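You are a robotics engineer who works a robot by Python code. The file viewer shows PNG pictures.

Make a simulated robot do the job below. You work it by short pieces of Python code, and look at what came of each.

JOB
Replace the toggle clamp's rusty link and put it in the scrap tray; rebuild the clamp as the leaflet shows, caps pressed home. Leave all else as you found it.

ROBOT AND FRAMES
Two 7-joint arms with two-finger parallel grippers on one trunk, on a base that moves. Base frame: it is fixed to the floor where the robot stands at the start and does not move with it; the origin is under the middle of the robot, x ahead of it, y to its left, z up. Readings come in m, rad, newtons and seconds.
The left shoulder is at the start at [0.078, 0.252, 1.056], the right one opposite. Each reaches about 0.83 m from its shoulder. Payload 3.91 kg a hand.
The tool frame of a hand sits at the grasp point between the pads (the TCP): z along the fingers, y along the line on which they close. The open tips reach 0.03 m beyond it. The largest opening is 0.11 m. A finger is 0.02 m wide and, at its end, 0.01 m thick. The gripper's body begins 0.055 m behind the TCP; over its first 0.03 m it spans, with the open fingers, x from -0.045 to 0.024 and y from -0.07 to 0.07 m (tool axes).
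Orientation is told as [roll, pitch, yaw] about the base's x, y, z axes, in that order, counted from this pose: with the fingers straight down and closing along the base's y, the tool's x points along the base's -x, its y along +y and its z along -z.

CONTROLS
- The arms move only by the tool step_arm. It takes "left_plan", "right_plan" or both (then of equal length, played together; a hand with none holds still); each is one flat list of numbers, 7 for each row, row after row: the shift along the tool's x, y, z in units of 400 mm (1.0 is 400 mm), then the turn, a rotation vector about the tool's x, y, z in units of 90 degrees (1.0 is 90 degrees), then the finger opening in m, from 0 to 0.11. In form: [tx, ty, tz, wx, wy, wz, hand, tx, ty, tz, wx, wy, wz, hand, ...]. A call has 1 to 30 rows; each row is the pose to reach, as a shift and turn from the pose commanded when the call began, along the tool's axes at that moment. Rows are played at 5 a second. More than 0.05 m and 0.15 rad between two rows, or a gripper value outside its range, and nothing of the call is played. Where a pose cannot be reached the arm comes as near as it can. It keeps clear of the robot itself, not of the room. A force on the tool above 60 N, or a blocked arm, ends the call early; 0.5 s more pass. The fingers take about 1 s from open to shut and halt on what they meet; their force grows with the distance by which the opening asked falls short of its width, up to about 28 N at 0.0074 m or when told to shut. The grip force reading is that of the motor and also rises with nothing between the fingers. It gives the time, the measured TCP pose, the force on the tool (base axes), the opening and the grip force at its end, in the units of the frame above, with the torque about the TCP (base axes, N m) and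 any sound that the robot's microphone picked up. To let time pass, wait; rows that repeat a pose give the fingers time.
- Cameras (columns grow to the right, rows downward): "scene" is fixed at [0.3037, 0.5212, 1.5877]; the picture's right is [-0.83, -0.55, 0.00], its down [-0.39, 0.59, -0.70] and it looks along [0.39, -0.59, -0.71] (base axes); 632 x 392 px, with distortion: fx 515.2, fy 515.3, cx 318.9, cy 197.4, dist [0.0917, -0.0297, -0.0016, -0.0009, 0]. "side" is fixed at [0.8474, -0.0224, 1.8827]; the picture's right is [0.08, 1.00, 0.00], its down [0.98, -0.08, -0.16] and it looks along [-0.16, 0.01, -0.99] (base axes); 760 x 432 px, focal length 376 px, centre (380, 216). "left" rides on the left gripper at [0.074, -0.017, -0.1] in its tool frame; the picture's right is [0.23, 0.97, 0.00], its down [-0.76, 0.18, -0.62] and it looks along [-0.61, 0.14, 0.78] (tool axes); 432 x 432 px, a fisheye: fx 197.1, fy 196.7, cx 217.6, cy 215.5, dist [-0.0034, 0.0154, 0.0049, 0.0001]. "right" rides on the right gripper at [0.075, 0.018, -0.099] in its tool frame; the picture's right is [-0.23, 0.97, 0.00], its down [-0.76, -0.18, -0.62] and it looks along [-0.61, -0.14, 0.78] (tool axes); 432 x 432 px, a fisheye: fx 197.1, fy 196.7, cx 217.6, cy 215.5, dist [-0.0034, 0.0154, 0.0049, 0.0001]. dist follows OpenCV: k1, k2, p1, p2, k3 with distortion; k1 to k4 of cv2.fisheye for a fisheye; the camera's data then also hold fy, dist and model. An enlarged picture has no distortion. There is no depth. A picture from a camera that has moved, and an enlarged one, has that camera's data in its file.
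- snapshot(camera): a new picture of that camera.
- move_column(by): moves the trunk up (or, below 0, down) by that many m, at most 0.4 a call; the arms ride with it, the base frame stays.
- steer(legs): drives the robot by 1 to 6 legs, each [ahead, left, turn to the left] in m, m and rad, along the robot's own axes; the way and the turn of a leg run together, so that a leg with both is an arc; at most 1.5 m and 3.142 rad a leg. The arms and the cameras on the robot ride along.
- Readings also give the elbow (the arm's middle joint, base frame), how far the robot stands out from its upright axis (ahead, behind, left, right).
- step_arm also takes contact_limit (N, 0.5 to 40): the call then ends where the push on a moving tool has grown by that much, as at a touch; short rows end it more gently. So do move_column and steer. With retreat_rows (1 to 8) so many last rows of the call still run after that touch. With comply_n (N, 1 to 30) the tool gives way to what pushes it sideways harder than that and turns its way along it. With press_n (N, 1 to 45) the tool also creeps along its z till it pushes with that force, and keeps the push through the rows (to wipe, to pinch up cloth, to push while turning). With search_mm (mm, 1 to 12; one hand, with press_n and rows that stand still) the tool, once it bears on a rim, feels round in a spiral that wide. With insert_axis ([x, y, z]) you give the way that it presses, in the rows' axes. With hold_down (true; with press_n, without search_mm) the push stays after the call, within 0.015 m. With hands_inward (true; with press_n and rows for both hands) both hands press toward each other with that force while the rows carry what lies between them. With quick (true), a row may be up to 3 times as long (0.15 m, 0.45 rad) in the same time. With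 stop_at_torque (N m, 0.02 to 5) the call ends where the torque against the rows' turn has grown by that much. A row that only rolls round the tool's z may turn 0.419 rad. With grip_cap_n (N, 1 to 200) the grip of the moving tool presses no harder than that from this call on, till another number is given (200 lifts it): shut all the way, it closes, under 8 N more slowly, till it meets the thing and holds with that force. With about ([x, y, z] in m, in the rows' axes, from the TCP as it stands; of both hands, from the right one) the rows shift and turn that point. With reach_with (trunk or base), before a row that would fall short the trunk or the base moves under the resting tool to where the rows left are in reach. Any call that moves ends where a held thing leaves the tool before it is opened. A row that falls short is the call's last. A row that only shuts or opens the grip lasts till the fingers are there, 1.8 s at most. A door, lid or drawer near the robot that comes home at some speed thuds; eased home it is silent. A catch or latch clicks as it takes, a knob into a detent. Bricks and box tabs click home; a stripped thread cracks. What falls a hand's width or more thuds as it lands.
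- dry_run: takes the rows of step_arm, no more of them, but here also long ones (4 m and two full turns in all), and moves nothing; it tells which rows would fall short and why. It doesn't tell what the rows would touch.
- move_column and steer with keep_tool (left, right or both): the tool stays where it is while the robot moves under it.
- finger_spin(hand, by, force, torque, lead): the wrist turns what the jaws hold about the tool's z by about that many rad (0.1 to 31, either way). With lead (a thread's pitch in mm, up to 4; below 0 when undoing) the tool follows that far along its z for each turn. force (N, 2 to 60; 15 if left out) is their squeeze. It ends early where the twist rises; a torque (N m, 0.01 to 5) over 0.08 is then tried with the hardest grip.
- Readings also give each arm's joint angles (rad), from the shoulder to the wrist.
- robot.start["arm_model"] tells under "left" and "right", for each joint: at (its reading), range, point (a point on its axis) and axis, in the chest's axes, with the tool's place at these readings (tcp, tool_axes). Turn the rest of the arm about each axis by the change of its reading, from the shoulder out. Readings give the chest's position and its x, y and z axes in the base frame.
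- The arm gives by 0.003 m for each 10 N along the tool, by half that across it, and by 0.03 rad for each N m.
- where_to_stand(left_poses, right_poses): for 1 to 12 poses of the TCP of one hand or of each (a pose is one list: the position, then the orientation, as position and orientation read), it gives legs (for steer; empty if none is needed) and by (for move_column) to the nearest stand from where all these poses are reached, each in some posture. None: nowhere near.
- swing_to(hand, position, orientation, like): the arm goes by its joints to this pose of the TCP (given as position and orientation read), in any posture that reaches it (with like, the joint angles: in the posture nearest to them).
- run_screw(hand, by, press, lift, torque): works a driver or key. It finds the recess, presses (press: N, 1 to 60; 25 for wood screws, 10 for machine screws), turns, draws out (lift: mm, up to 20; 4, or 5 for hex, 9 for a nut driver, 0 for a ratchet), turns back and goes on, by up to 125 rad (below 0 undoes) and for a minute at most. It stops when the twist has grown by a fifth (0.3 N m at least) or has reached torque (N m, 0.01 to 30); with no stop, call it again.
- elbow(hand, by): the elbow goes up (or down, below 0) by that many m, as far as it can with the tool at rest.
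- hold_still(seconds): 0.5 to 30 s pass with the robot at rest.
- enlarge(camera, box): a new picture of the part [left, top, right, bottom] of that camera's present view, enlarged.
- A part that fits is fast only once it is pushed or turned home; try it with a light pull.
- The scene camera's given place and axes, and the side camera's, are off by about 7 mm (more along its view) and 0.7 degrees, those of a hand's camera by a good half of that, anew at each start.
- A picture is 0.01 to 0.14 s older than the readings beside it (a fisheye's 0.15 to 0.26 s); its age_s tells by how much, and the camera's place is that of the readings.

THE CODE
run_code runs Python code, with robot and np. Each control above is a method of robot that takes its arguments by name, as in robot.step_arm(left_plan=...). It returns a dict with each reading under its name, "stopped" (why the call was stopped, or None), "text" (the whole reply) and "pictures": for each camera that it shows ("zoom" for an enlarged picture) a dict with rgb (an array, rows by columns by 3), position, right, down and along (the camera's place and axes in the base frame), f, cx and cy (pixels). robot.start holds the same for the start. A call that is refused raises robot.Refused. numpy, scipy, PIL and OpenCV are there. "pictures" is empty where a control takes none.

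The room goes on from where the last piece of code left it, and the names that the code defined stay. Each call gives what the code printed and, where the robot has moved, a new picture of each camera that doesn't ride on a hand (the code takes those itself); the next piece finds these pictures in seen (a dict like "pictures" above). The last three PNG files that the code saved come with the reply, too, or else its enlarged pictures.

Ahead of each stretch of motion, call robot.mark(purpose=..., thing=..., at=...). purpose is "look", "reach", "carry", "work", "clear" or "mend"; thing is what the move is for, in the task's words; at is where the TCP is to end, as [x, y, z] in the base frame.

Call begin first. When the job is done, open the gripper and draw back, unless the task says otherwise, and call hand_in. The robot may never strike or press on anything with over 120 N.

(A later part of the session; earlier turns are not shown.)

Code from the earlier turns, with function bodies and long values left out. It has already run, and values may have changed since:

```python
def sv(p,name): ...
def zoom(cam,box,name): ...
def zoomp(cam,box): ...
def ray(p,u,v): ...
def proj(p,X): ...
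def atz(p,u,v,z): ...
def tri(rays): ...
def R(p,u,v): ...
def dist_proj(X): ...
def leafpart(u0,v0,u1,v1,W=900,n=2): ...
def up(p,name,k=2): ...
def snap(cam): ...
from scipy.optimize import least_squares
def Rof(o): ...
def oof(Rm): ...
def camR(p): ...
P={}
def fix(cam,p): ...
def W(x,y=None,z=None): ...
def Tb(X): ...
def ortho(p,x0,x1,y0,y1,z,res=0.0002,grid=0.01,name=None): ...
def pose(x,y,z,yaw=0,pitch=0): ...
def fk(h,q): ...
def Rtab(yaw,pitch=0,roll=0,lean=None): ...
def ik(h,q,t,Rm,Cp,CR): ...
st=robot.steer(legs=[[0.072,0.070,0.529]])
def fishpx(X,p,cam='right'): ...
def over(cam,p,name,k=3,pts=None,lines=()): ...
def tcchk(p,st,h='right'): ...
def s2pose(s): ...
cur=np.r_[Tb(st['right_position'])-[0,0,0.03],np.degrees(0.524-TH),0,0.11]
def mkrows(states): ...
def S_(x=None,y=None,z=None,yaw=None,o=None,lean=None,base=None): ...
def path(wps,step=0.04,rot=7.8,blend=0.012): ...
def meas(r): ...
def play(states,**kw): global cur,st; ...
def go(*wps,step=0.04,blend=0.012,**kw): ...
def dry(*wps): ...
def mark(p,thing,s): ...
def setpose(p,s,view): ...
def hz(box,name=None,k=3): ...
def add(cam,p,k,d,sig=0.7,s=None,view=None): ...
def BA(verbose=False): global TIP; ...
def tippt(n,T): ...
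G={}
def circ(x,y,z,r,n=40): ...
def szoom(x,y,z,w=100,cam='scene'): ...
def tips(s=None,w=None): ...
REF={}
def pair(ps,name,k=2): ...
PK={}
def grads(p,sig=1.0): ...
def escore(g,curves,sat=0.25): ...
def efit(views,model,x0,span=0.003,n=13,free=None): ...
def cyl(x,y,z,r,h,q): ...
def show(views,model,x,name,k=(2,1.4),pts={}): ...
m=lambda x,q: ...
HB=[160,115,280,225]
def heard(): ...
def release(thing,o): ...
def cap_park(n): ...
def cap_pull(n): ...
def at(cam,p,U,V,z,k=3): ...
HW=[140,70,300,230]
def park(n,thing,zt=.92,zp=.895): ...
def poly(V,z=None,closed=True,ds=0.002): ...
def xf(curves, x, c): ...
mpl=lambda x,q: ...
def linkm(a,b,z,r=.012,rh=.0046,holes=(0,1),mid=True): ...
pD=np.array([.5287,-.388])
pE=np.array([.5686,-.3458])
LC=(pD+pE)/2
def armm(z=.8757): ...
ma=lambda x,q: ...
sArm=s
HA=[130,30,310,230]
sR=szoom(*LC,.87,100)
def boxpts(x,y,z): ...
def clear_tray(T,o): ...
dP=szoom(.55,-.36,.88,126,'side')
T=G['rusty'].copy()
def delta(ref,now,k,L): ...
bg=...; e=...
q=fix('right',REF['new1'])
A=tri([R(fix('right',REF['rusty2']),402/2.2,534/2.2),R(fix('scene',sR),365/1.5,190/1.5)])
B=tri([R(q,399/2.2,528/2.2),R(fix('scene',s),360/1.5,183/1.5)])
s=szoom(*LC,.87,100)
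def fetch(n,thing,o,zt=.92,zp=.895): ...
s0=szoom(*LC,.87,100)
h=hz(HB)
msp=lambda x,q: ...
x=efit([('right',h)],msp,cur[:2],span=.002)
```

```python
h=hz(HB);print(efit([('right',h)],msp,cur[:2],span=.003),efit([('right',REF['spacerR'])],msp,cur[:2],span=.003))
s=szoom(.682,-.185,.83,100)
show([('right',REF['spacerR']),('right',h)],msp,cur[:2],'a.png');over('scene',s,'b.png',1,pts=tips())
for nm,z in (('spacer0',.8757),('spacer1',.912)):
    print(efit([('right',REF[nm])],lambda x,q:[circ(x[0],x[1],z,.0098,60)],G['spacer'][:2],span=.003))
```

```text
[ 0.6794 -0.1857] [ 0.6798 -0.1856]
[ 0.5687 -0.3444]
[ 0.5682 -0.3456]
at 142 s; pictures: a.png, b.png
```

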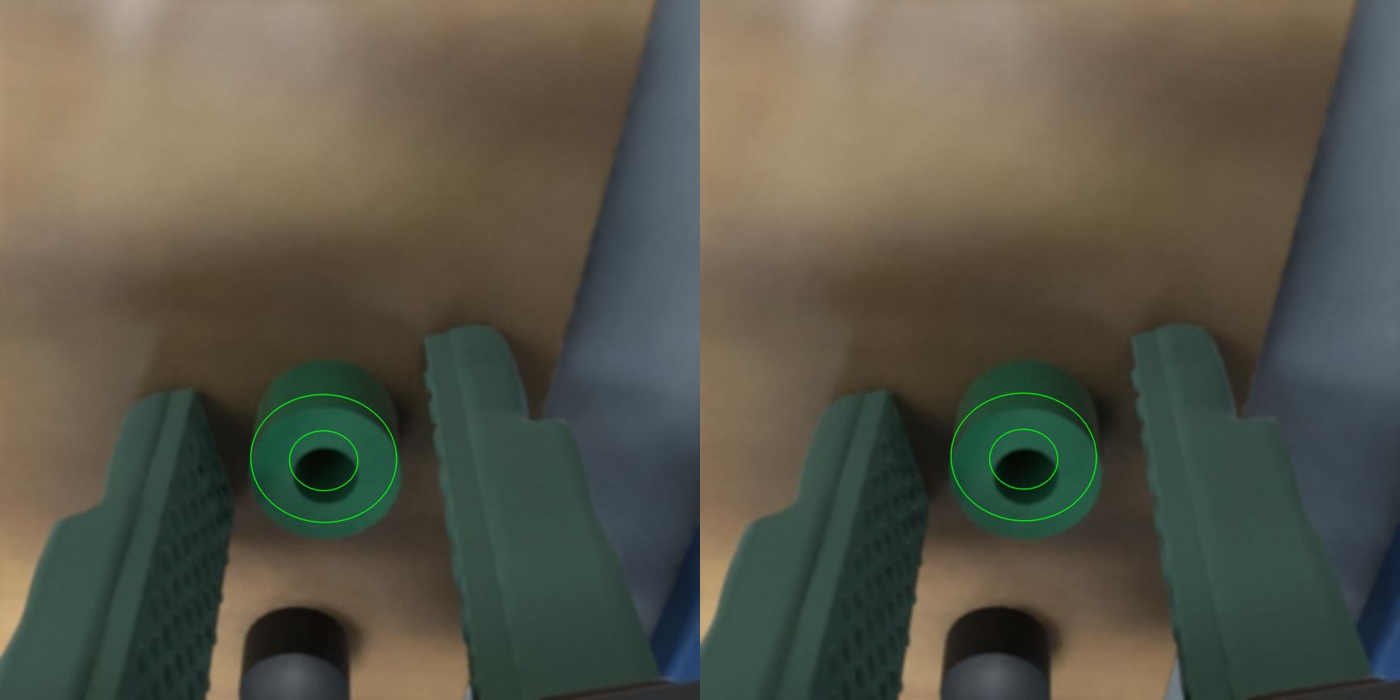

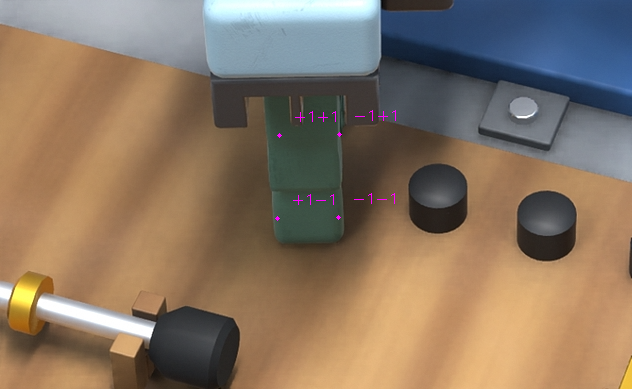

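```python
play([S_(.6803,-.1855,.8283)]);play([S_(o=0)])
T=G['spacer'];mark('carry','spacer',T)
go(S_(z=.905),S_(z=.925,base=T),S_(z=.90,base=T),blend=.008)
h=hz(HB);s=szoom(*LC,.88,100)
msp=lambda x,q:cyl(x[0],x[1],cur[2]+.01,.0098,.012,q)+[circ(x[0],x[1],cur[2]+.01,.0044,40)]
x=efit([('right',h)],msp,cur[:2],span=.002);print(x)
show([('right',h),('scene',s)],lambda x,q:msp(x,q)+linkm(pD,pE,.8637,r=.0108),x,'a.png')
pair([REF['spacer1'],h],'b.png',1.8)
```

```text
t142.7 cmd [   0.6803   -0.1855    0.8283 -160.        0.        0.031 ] err mm [ 0.2 -0.5 -1.6] deg [0.   0.   0.06] F [0.7 0.2 0.6] T [-0.    0.06  0.  ] w 0.0325 0.1 elb [ 0.449 -0.39   1.069]
    ["right joints allow a turn about the tool's z of: [2.443, -3.316]"]
t143.3 cmd [   0.6803   -0.1855    0.8283 -160.        0.        0.    ] err mm [ 0.1 -0.6 -1.5] deg [-0.04  0.11  0.06] F [0.2 0.7 1. ] T [ 0.03  0.   -0.02] w 0.0177 27.6 elb [ 0.449 -0.39   1.069]
    ["right joints allow a turn about the tool's z of: [2.443, -3.316]"]
t145.7 cmd [   0.5692   -0.3455    0.9    -160.        0.        0.    ] err mm [-0.9 -0.8 -2. ] deg [-0.04  0.11  0.06] F [0.3 0.  0.5] T [ 0.01 -0.01  0.05] w 0.0176 27.5 elb [ 0.297 -0.479  1.053]
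    ["right joints allow a turn about the tool's z of: [2.793, -3.142]"]
[ 0.5684 -0.3451]
at 146 s; pictures: scene, side, a.png, b.png
```

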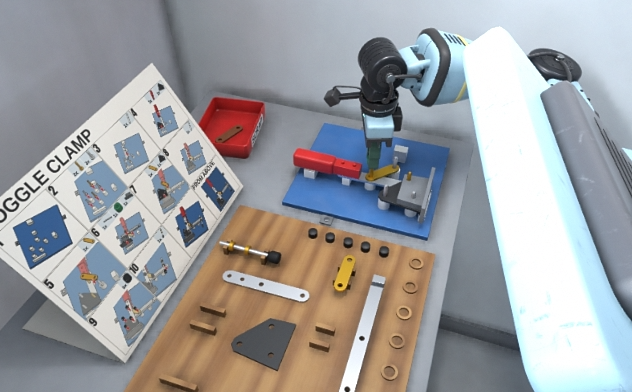

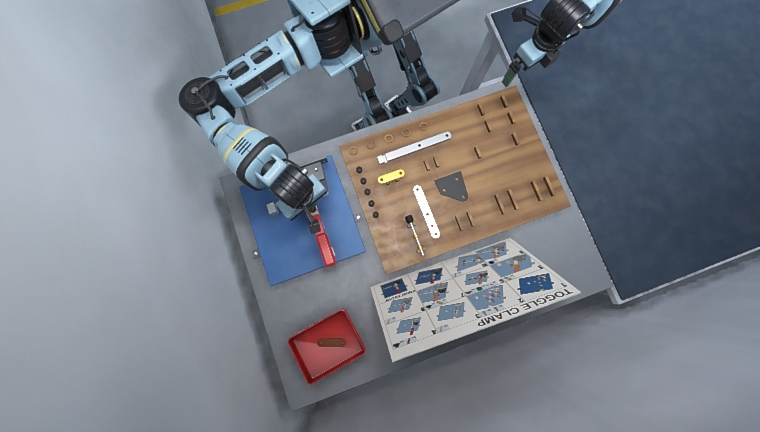

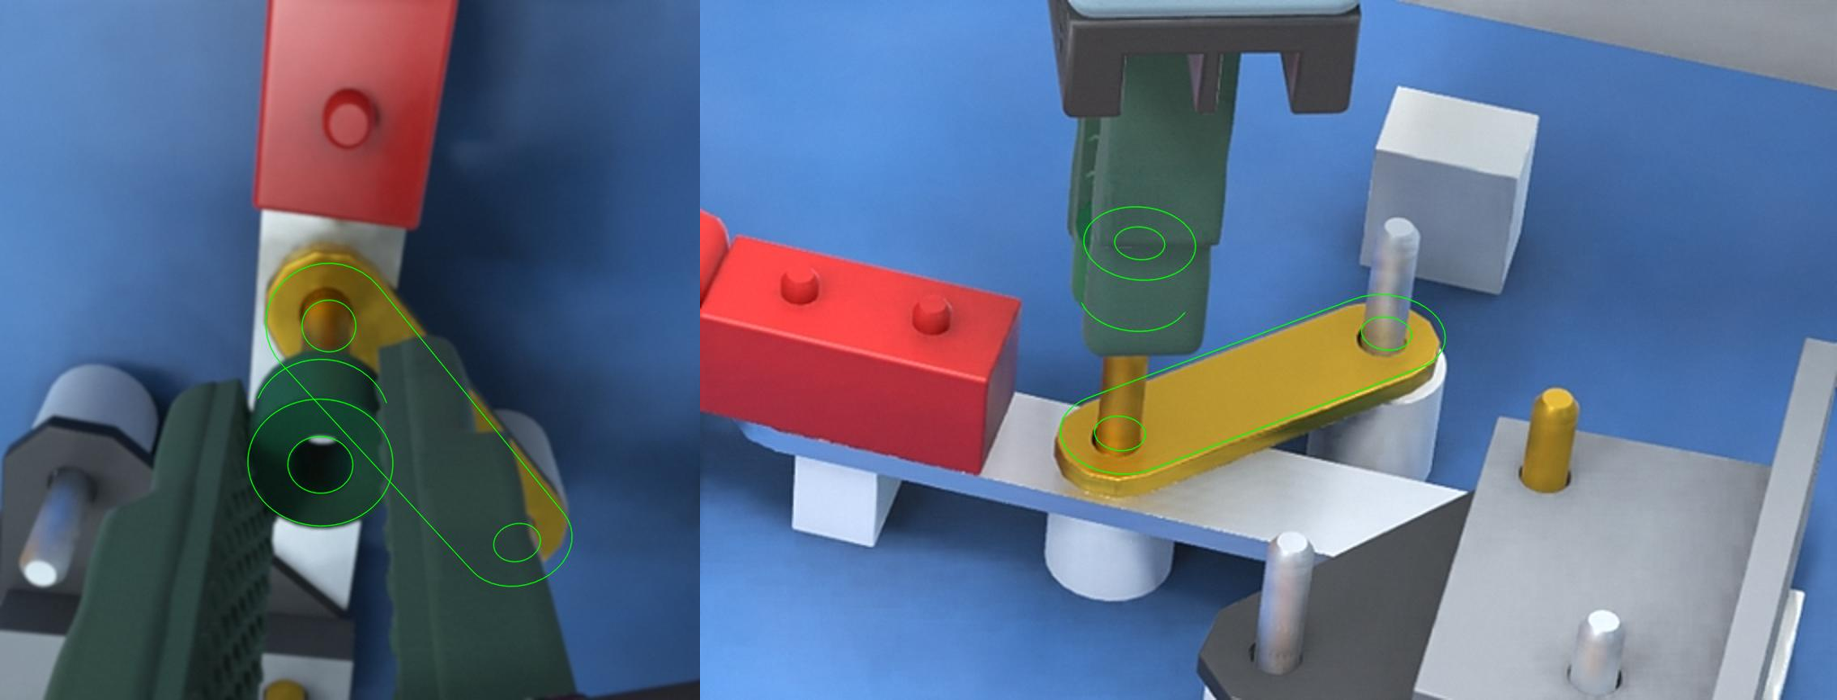

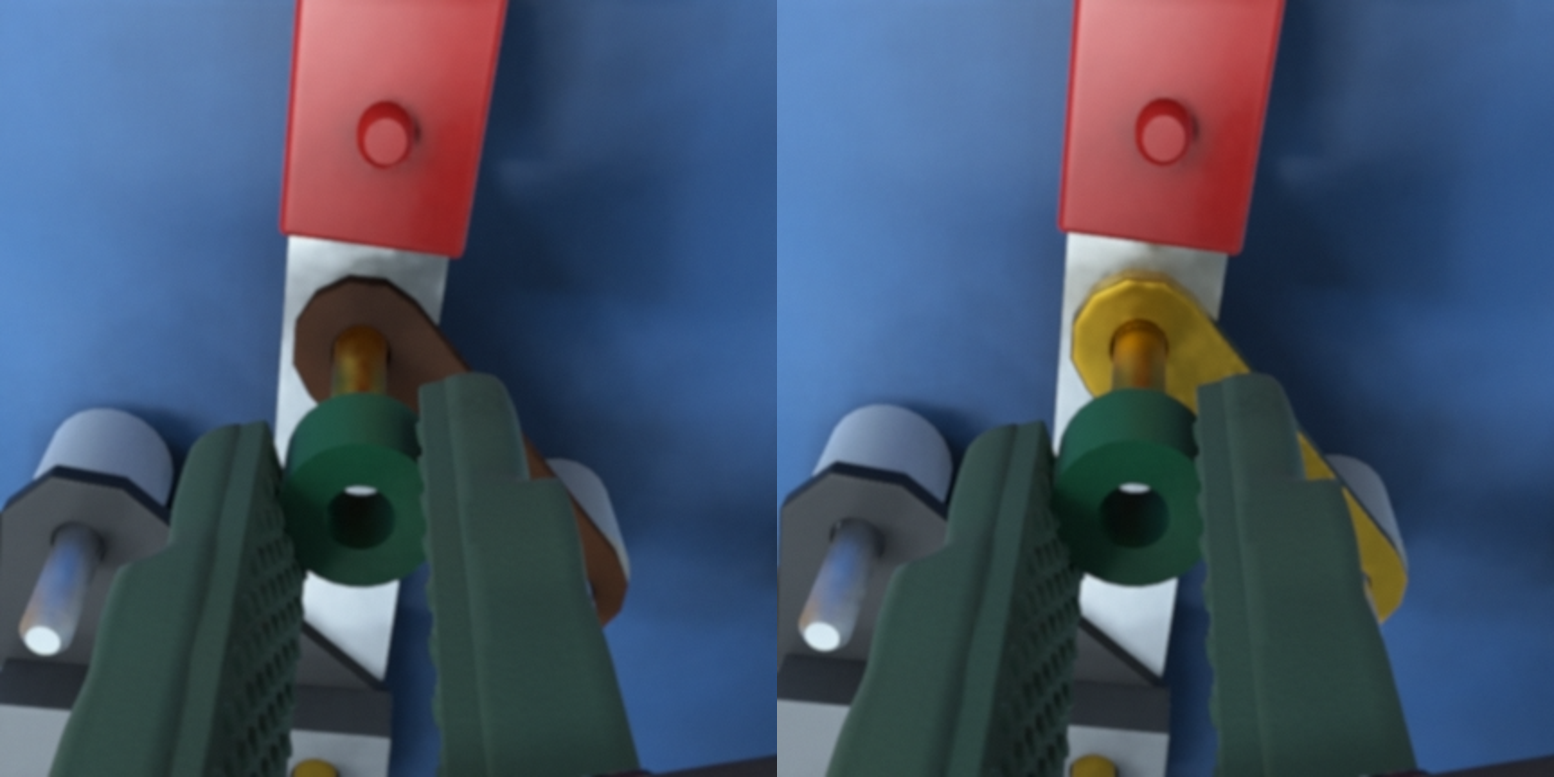

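```python
T=S_(.5696,-.3455,.8657)
go(S_(z=.898,base=T),T,step=.01,blend=.002,contact_limit=6)
assert not st['stopped']
release('spacer',.031)
def fetch(n,thing,o,zt=.92,zp=.895):
    g=S_(o=o,base=PK[n]);mark('reach',thing,g)
    play(list(path([S_(z=zt),S_(z=zp,base=g),S_(z=g[2]+.006,base=g)],blend=.008))+[S_(z=g[2]+d,base=g) for d in(.003,.0012,0)])
PK['arm'][2]=.8276
fetch('arm','clamp arm',.035,zp=.90)
h=hz(HA);pair([REF['armR'],h,REF['arm0']],'a.png',1.5)
over('scene',szoom(*LC,.87,100),'b.png',1,pts={})
```

```text
t146.9 cmd [   0.5696   -0.3455    0.8657 -160.        0.        0.    ] err mm [ 0.9  0.2 28.5] deg [0.   0.   0.06] F [ 0.6 -0.7  0.2] T [ 0.02 -0.01  0.02] w 0.0176 27.5 elb [ 0.297 -0.479  1.053]
    ["right joints allow a turn about the tool's z of: [2.793, -3.142]", "stopped in row 3 (right hand): the force on the tool changed by as much as was asked; the commanded pose now lies on the row's line, as far along as the tool got"]
STOPPED stopped in row 3 (right hand): the force on the tool changed by as much as was asked; the commanded pose now lies on the row's line, as far along as the tool got
Traceback (most recent call last):
  File "code61", line 4, in <module>
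    assert not st['stopped']
           ^^^^^^^^^^^^^^^^^
AssertionError
at 147 s; pictures: scene, side
```

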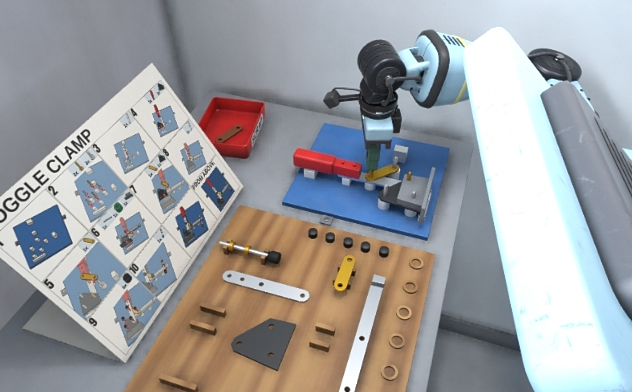

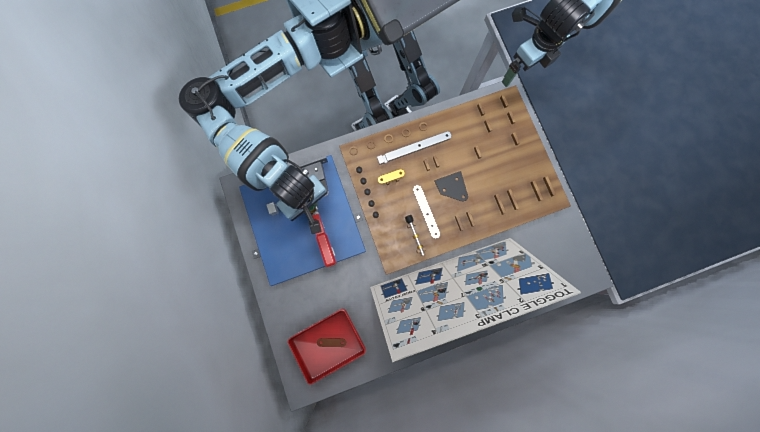

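```python
cur[:3]=[.5696,-.3455,.895]
h2=hz(HB);s2=szoom(*LC,.88,100)
pair([h,h2],'a.png',2);pair([s,s2],'b.png',1.5)
```

```text
at 147 s; pictures: a.png, b.png
```

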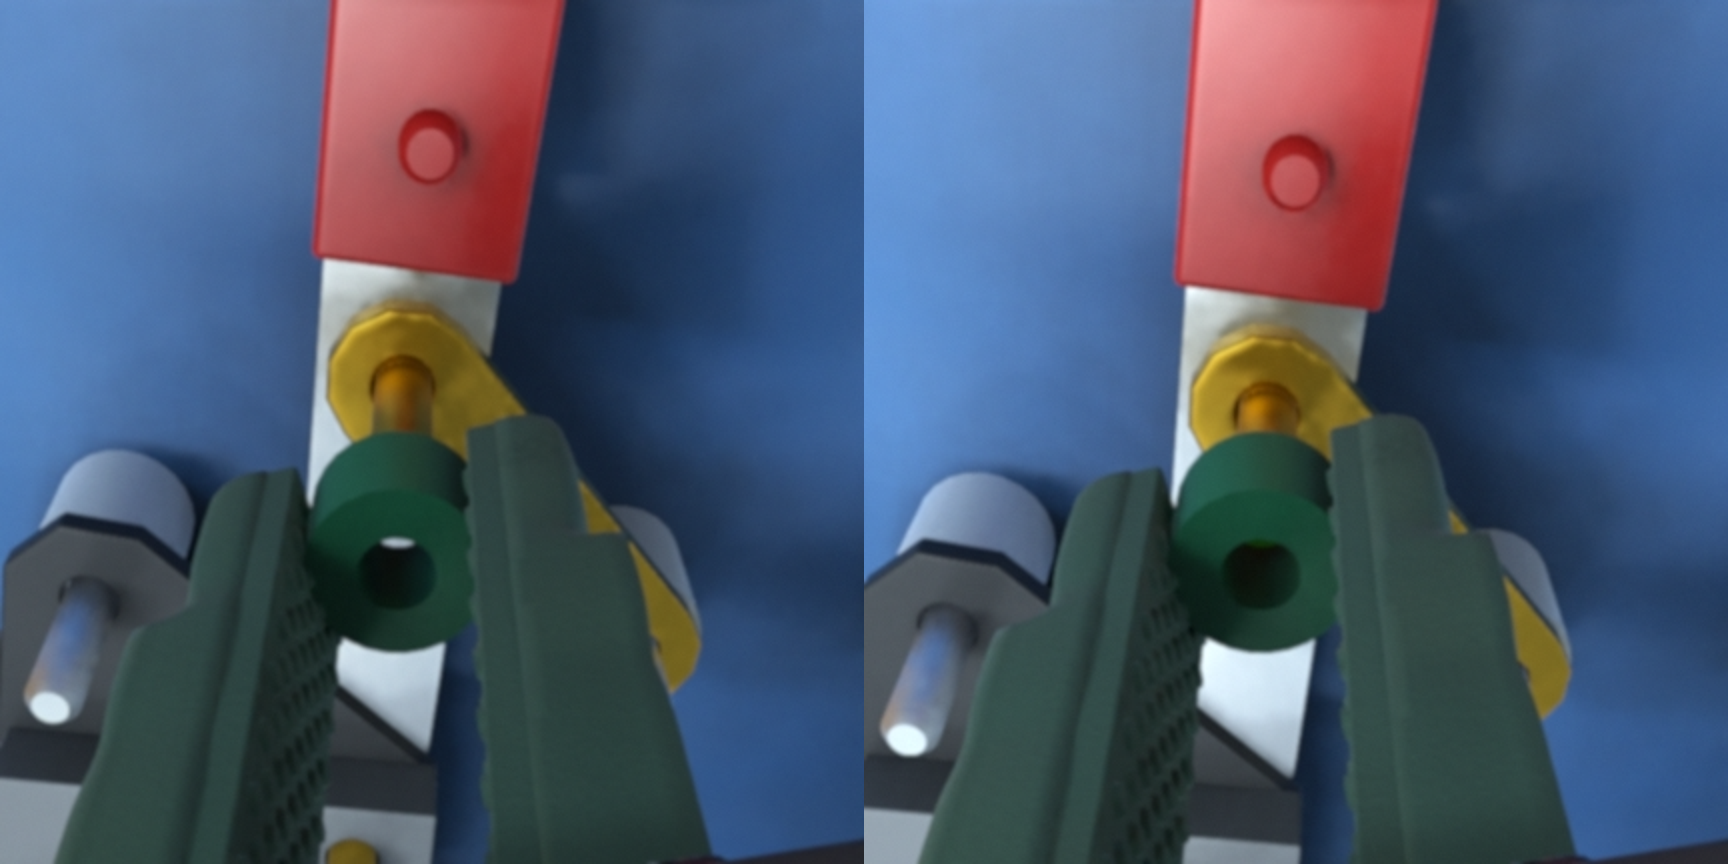

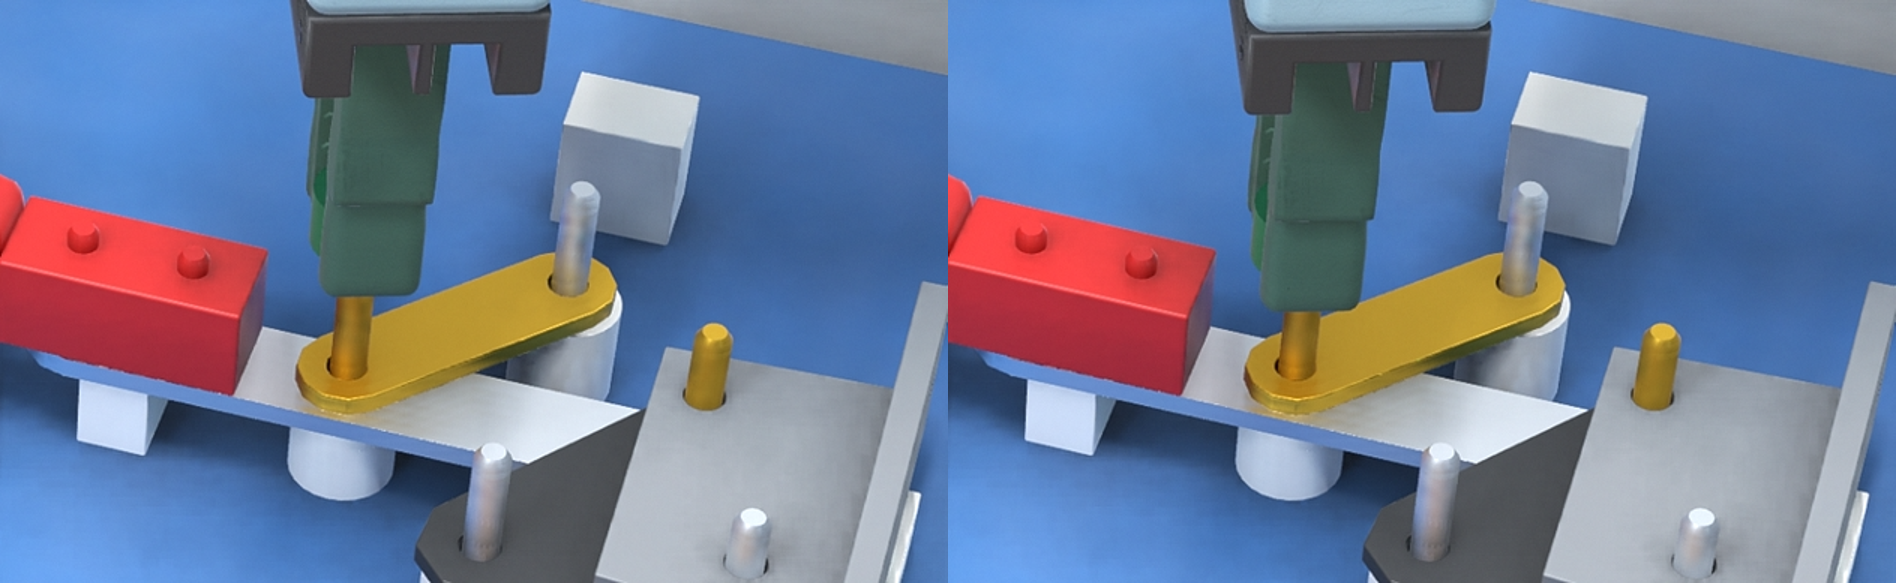

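```python
print(at('right',h2,43,739,.8893,2),at('right',h2,430,182,.885,2),at('right',h2,398,573,.905,2),at('side',dP,861,654,.885,2),at('scene',s0,242,148,.8944,1))
T=S_(.5683,-.3459,.8657)
play([S_(z=.8952,base=T)])
go(T,step=.01,contact_limit=8)
h=hz(HB);pair([REF['spacer0'],h],'a.png',1.5)
```

```text
[ 0.528  -0.3008  0.8893] [ 0.6041 -0.3445  0.885 ] [ 0.569  -0.3454  0.905 ] [ 0.6049 -0.3448  0.885 ] [ 0.5691 -0.3457  0.8944]
t147.3 cmd [   0.5683   -0.3459    0.8952 -160.        0.        0.    ] err mm [-0.4 -1.8 -0.7] deg [0.   0.   0.06] F [ 0.6 -0.2  0.7] T [0.   0.01 0.  ] w 0.0176 27.9 elb [ 0.295 -0.478  1.055]
    ["right joints allow a turn about the tool's z of: [2.793, -3.142]"]
t149.1 cmd [   0.5683   -0.3459    0.8657 -160.        0.        0.    ] err mm [ 0.7  0.1 -0.8] deg [-0.04  0.11  0.06] F [0.4 1.1 1.3] T [0.   0.   0.01] w 0.0176 28.1 elb [ 0.292 -0.48   1.052]
    ["right joints allow a turn about the tool's z of: [2.793, -3.142]"]
at 149 s; pictures: scene, side, a.png
```

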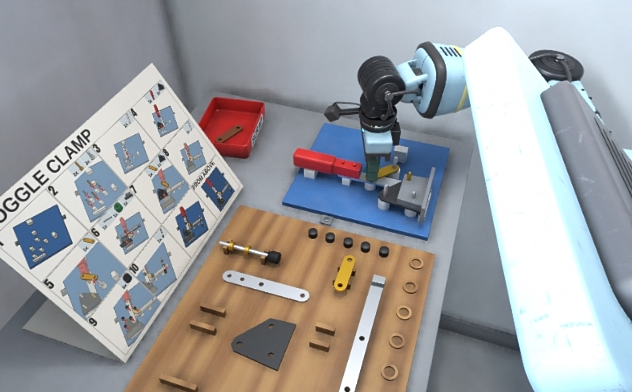

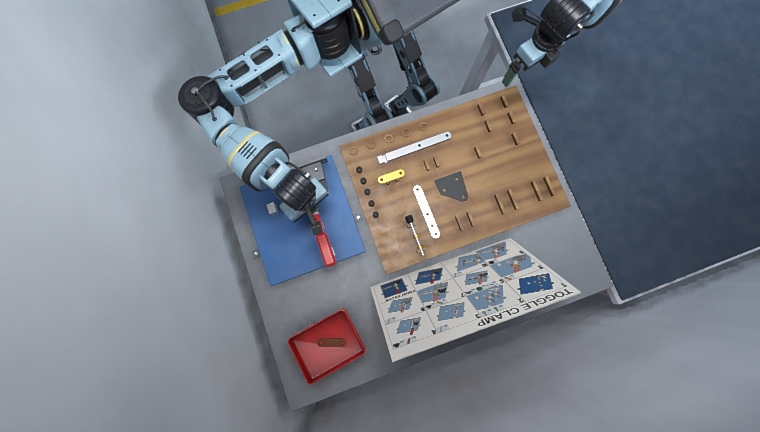

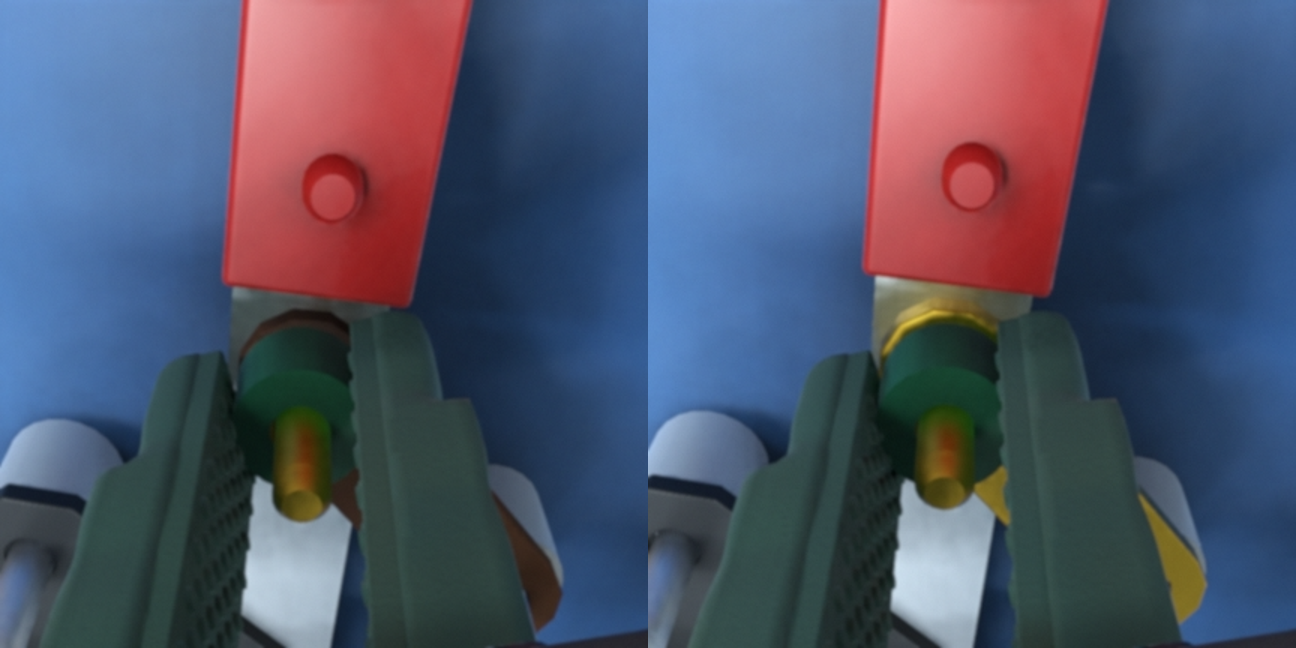

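```python
print(delta(REF['spacer0'],h,1.5,[((333,196),(324,184),.885),((302,505),(294,492),.8944),((411,305),(404,296),.8805),((222,283),(215,274),.8805)]))
release('spacer',.031)
def fetch(n,thing,o,zt=.92,zp=.895):
    g=S_(o=o,base=PK[n]);mark('reach',thing,g)
    play(list(path([S_(z=zt),S_(z=zp,base=g),S_(z=g[2]+.006,base=g)],blend=.008))+[S_(z=g[2]+d,base=g) for d in(.003,.0012,0)])
def hover(T,zh,zt=.90):
    play(list(path([S_(z=zt),S_(z=.925,base=T),S_(z=zh+.005,base=T)],blend=.008))+[S_(z=zh+d,base=T) for d in(.0025,.001,.0003,0)])
PK['arm'][2]=.8276
fetch('arm','clamp arm',.035,zp=.90)
h=hz(HA);pair([REF['armR'],h,REF['arm0']],'a.png',1.5)
sQ=szoom(*LC,.87,100);over('scene',sQ,'b.png',2,pts={k:P[k] for k in P if k[0]=='q'})
```

```text
(array([-0.0004,  0.0006, -0.0017]), np.float64(0.9266713610618353))
t149.8 cmd [   0.5683   -0.3459    0.8657 -160.        0.        0.031 ] err mm [ 0.7  0.1 -0.8] deg [-0.04  0.11  0.06] F [-0.5 -0.1 -0.3] T [ 0.    0.   -0.02] w 0.0305 0.1 elb [ 0.292 -0.48   1.052]
    ["right joints allow a turn about the tool's z of: [2.793, -3.142]"]
t153.9 cmd [  0.492   -0.01     0.8276 -89.7      0.       0.035 ] err mm [ 0.5 -0.9 -1. ] deg [0.06 0.17 0.29] F [-0.1 -0.2  0.1] T [-0.01  0.05 -0.02] w 0.0339 0.1 elb [ 0.505 -0.319  1.07 ]
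    ["right joints allow a turn about the tool's z of: [2.793, -3.142]"]
at 154 s; pictures: scene, side, a.png, b.png
```

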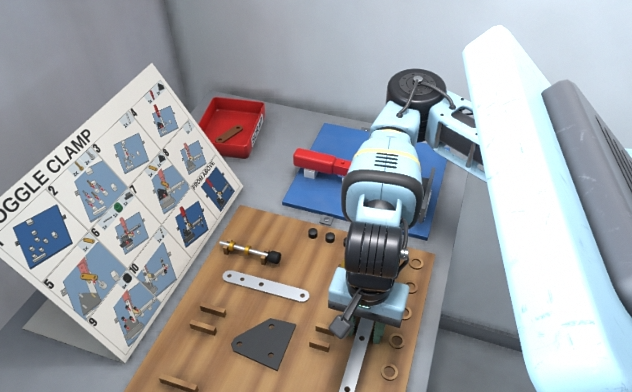

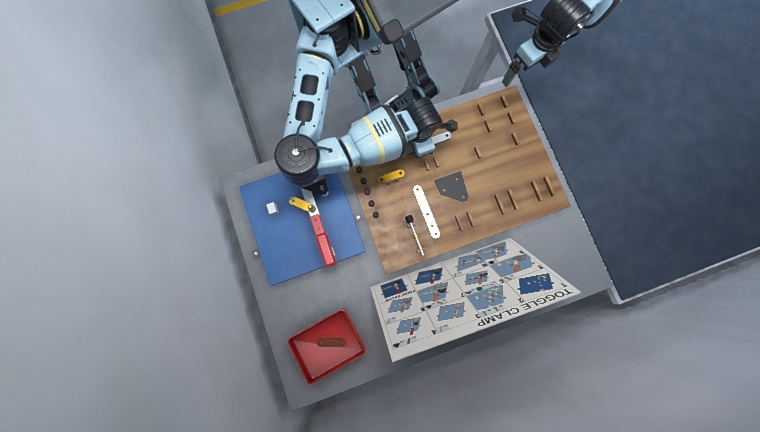

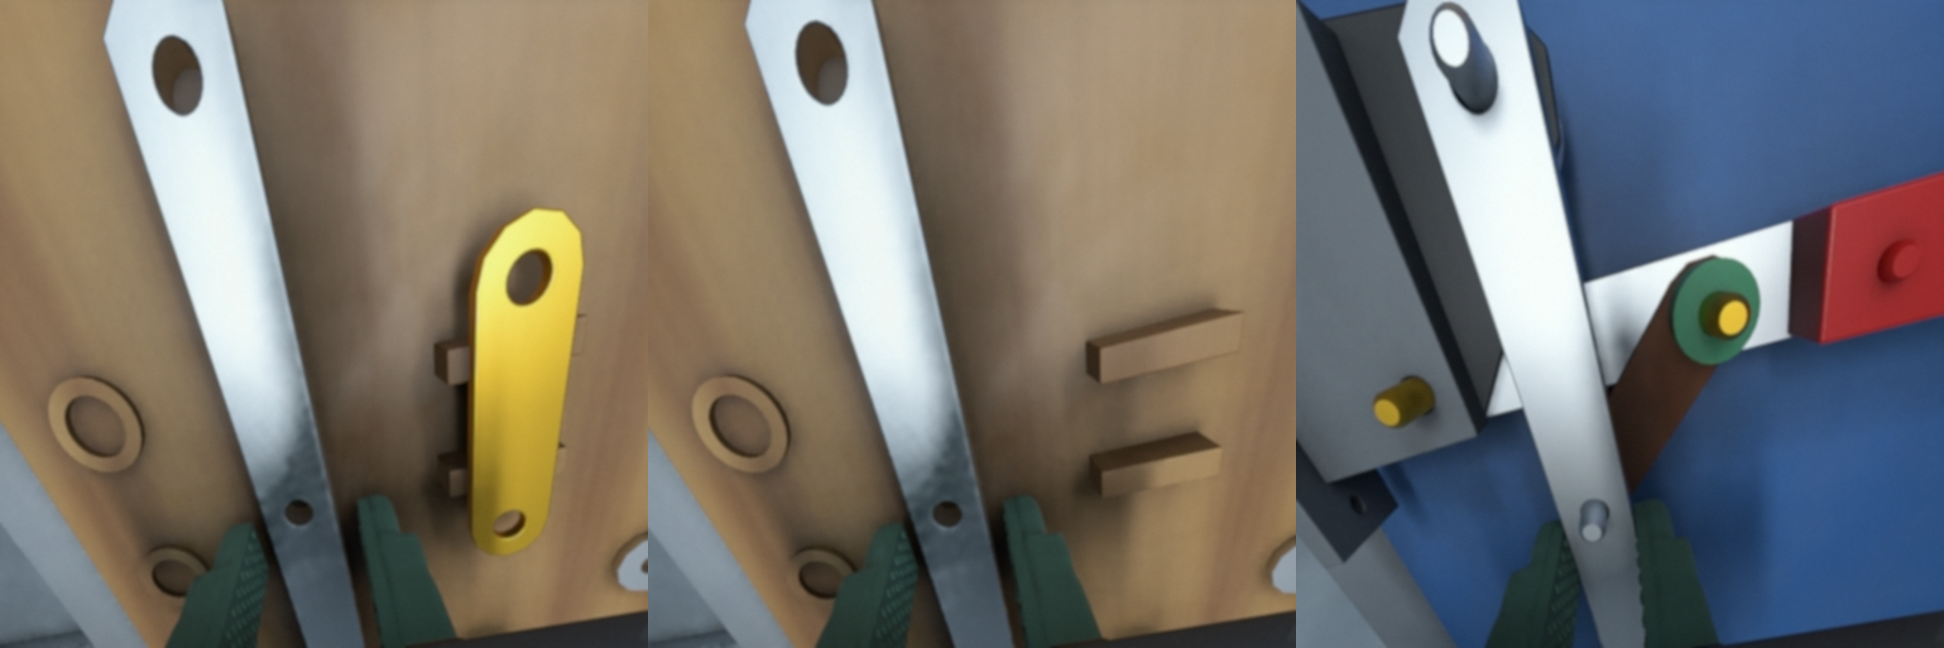

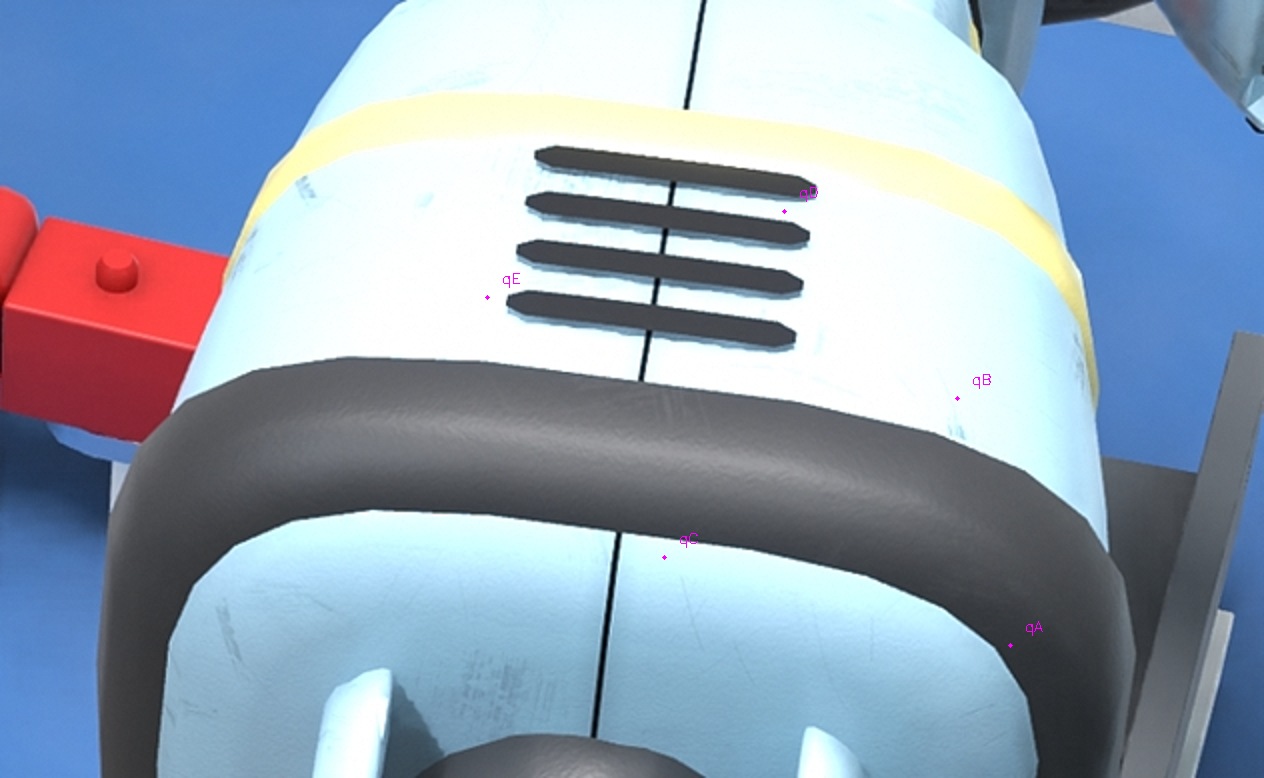

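```python
d,e=delta(REF['armR'],h,1.5,[((178,75),(174,62),.8376),((299,512),(300,513),.8376),((96,424),(93,424),.83),((447,385),(453,382),.842),((450,497),(455,497),.842)]);print(d,e)
dQ=szoom(.55,-.36,.88,126,'side')
play([S_(*(REF['armR']['s'][:3]+d*.8))]);play([S_(o=0)])
T=G['arm'];mark('carry','clamp arm',T)
hover(T,.90,zt=.905)
h=hz(HA);s=szoom(.53,-.36,.875,110)
pair([REF['arm1'],h],'a.png',2.2);over('scene',s,'b.png',2,pts={k:P[k] for k in P if k[0]=='q'});over('side',dQ,'c.png',1,pts={k:P[k] for k in P if k[0]=='q'})
```

```text
[0.0006 0.0007 0.0029] 0.915851856235733
t154.3 cmd [  0.4925  -0.0094   0.8296 -89.7      0.       0.035 ] err mm [ 0.9 -0.6 -1.2] deg [0.17 0.17 0.29] F [ 0.2 -0.3  0.6] T [0.   0.   0.01] w 0.0339 0.2 elb [ 0.502 -0.319  1.071]
    ["right joints allow a turn about the tool's z of: [2.793, -3.142]"]
t155.1 cmd [  0.4925  -0.0094   0.8296 -89.7      0.       0.    ] err mm [0.2 0.6 0.1] deg [0.17 0.06 0.29] F [-2.2  1.  -0.1] T [-0.03 -0.03  0.01] w 0.0218 28.0 elb [ 0.503 -0.318  1.073]
    ["right joints allow a turn about the tool's z of: [2.793, -3.142]"]
t159.7 cmd [  0.5291  -0.402    0.9    -89.7      0.       0.    ] err mm [ 0.4 -1.1 -1.1] deg [0.17 0.17 0.29] F [ 0.  -0.3 -4. ] T [-0.   -0.04 -0.03] w 0.0218 28.1 elb [ 0.244 -0.488  1.044]
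    ["right joints allow a turn about the tool's z of: [4.189, -1.745]"]
at 160 s; pictures: scene, side, a.png, b.png, c.png
```

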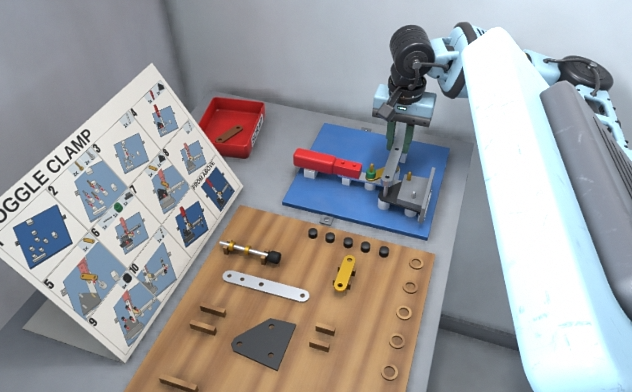

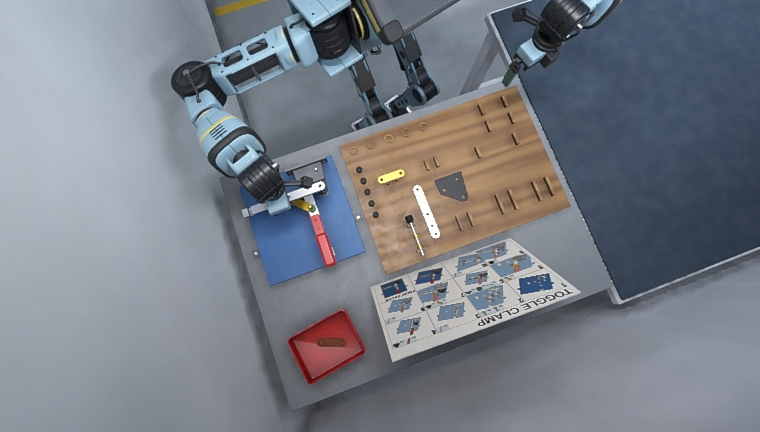

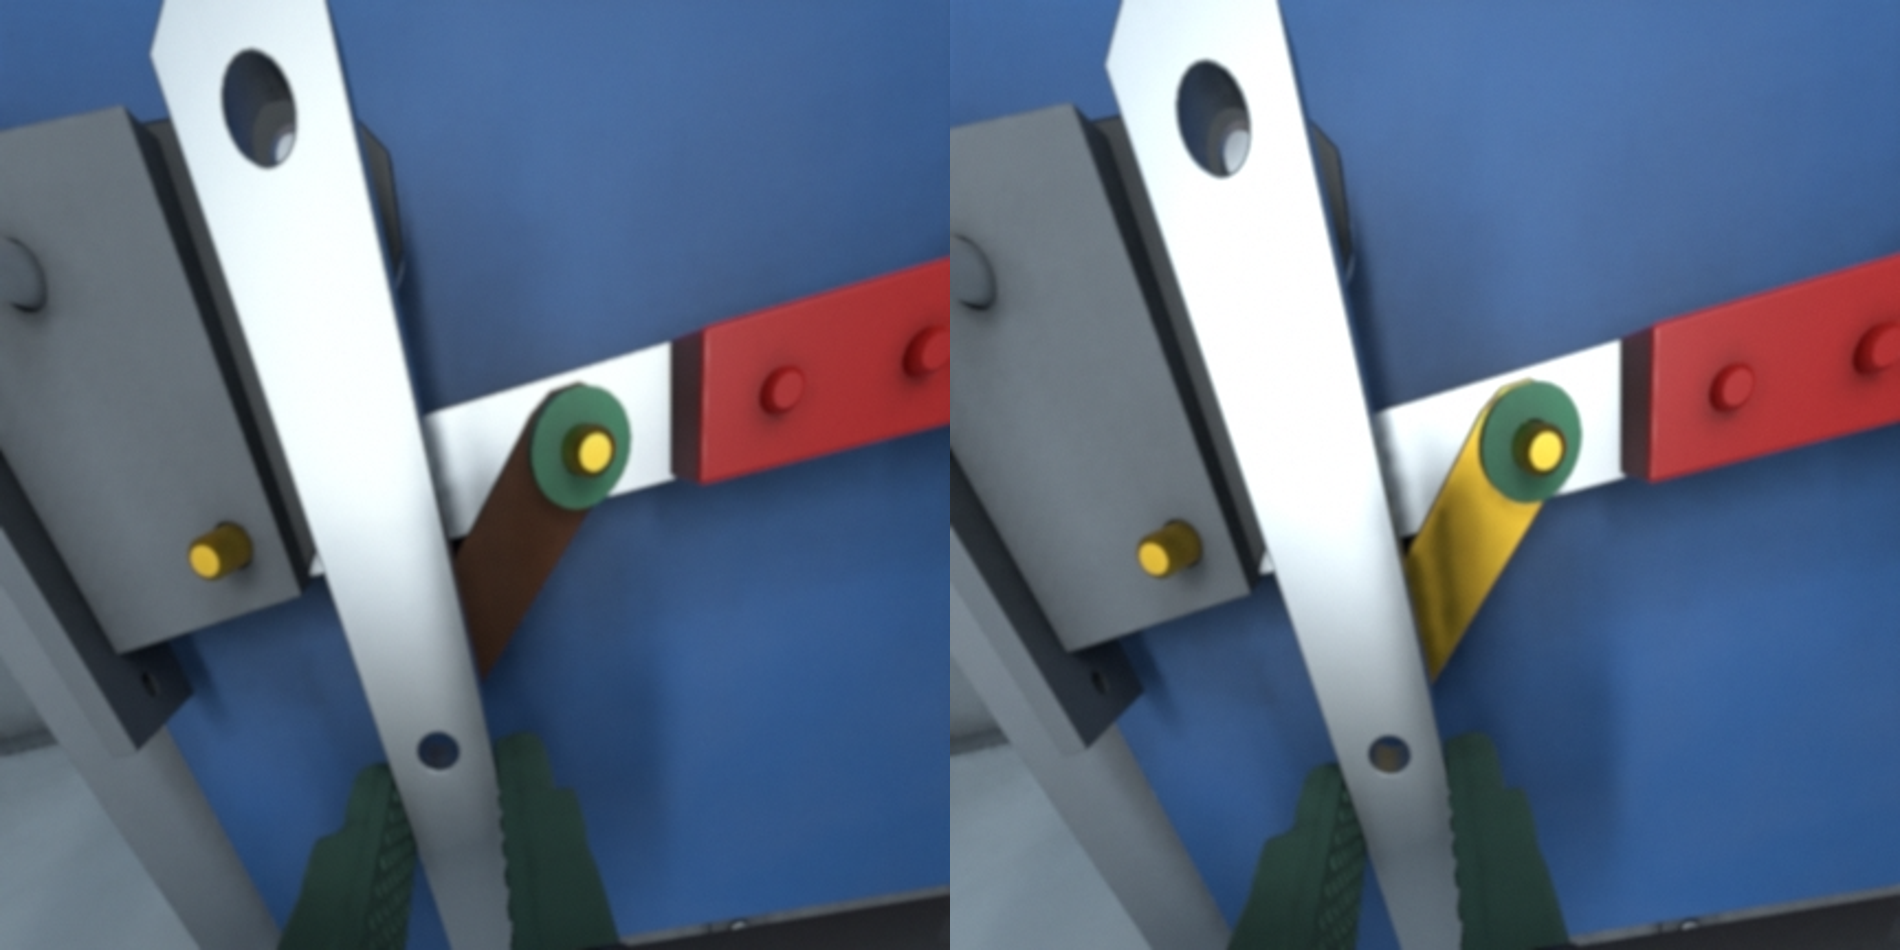

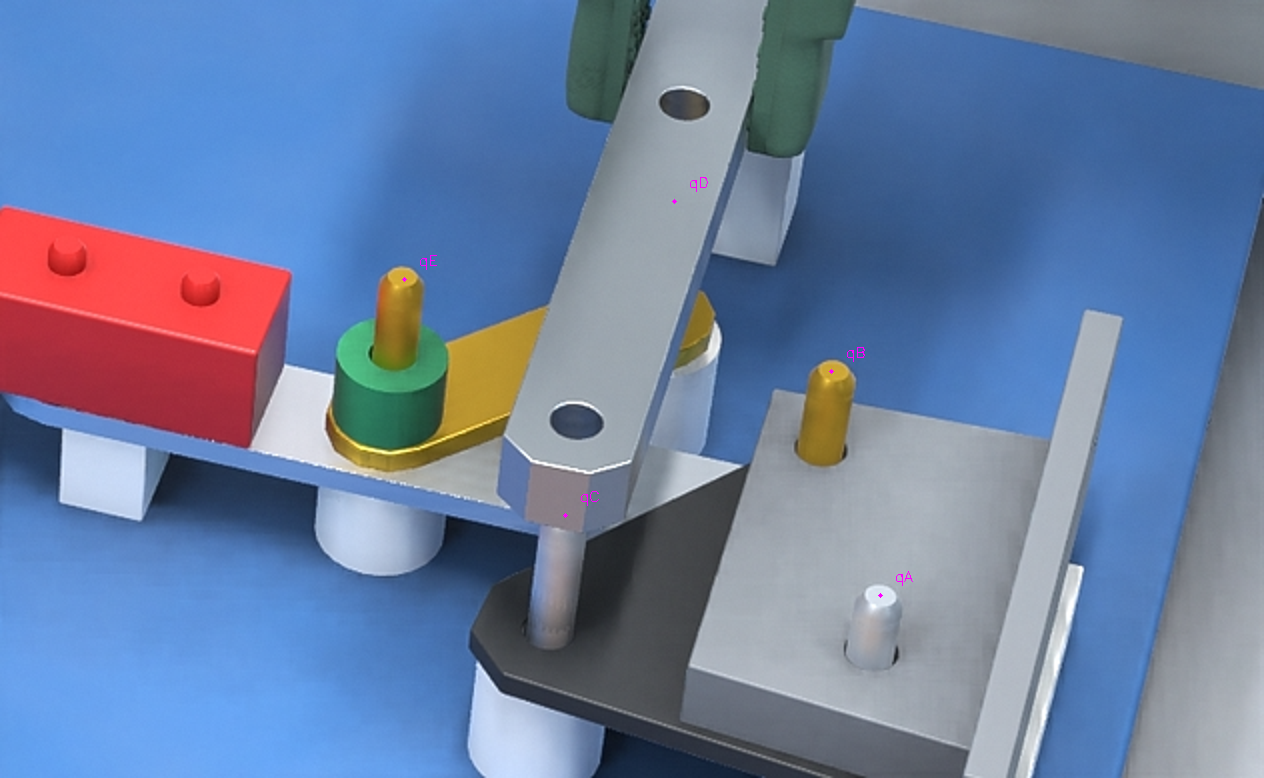

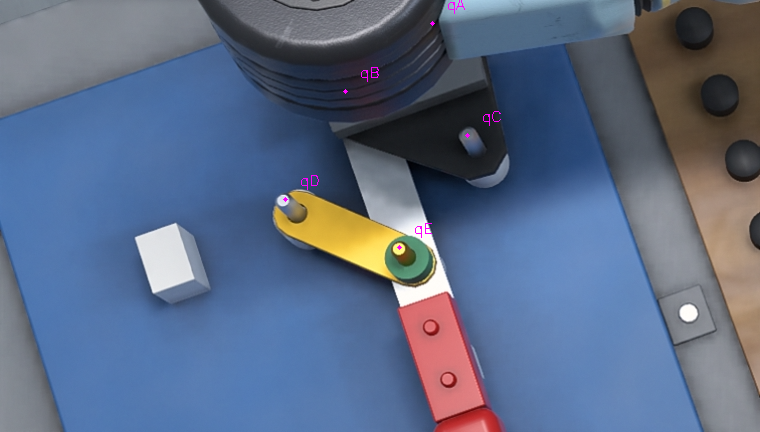

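```python
def insert(T,ztop,lim=10,step=.01):
    r=play([S_(z=cur[2]-.001,base=T)]+[S_(z=z,base=T) for z in np.r_[np.arange(cur[2]-.004,ztop-.004,-.003),np.arange(ztop-.007,T[2]+.0025,-.005),T[2]+.001,T[2]]],contact_limit=lim)
    if r['stopped']:cur[:3]=[T[0],T[1],cur[2]+.0007]
    return not r['stopped']
ok=insert(S_(.5291,-.4016,.8659),.8925)
h=hz(HA);s=szoom(.53,-.36,.875,110)
pair([REF['arm0'],h],'a.png',1.5);pair([sArm,s],'b.png',1.5)
```

```text
t162.0 cmd [  0.5291  -0.4016   0.8659 -89.7      0.       0.    ] err mm [ 0.4 -0.5  0. ] deg [0.17 0.17 0.29] F [ 0.1 -0.7 -5.2] T [-0.   -0.01  0.  ] w 0.0218 28.1 elb [ 0.238 -0.49   1.045]
    ["right joints allow a turn about the tool's z of: [4.189, -1.745]"]
at 162 s; pictures: scene, side, a.png, b.png
```

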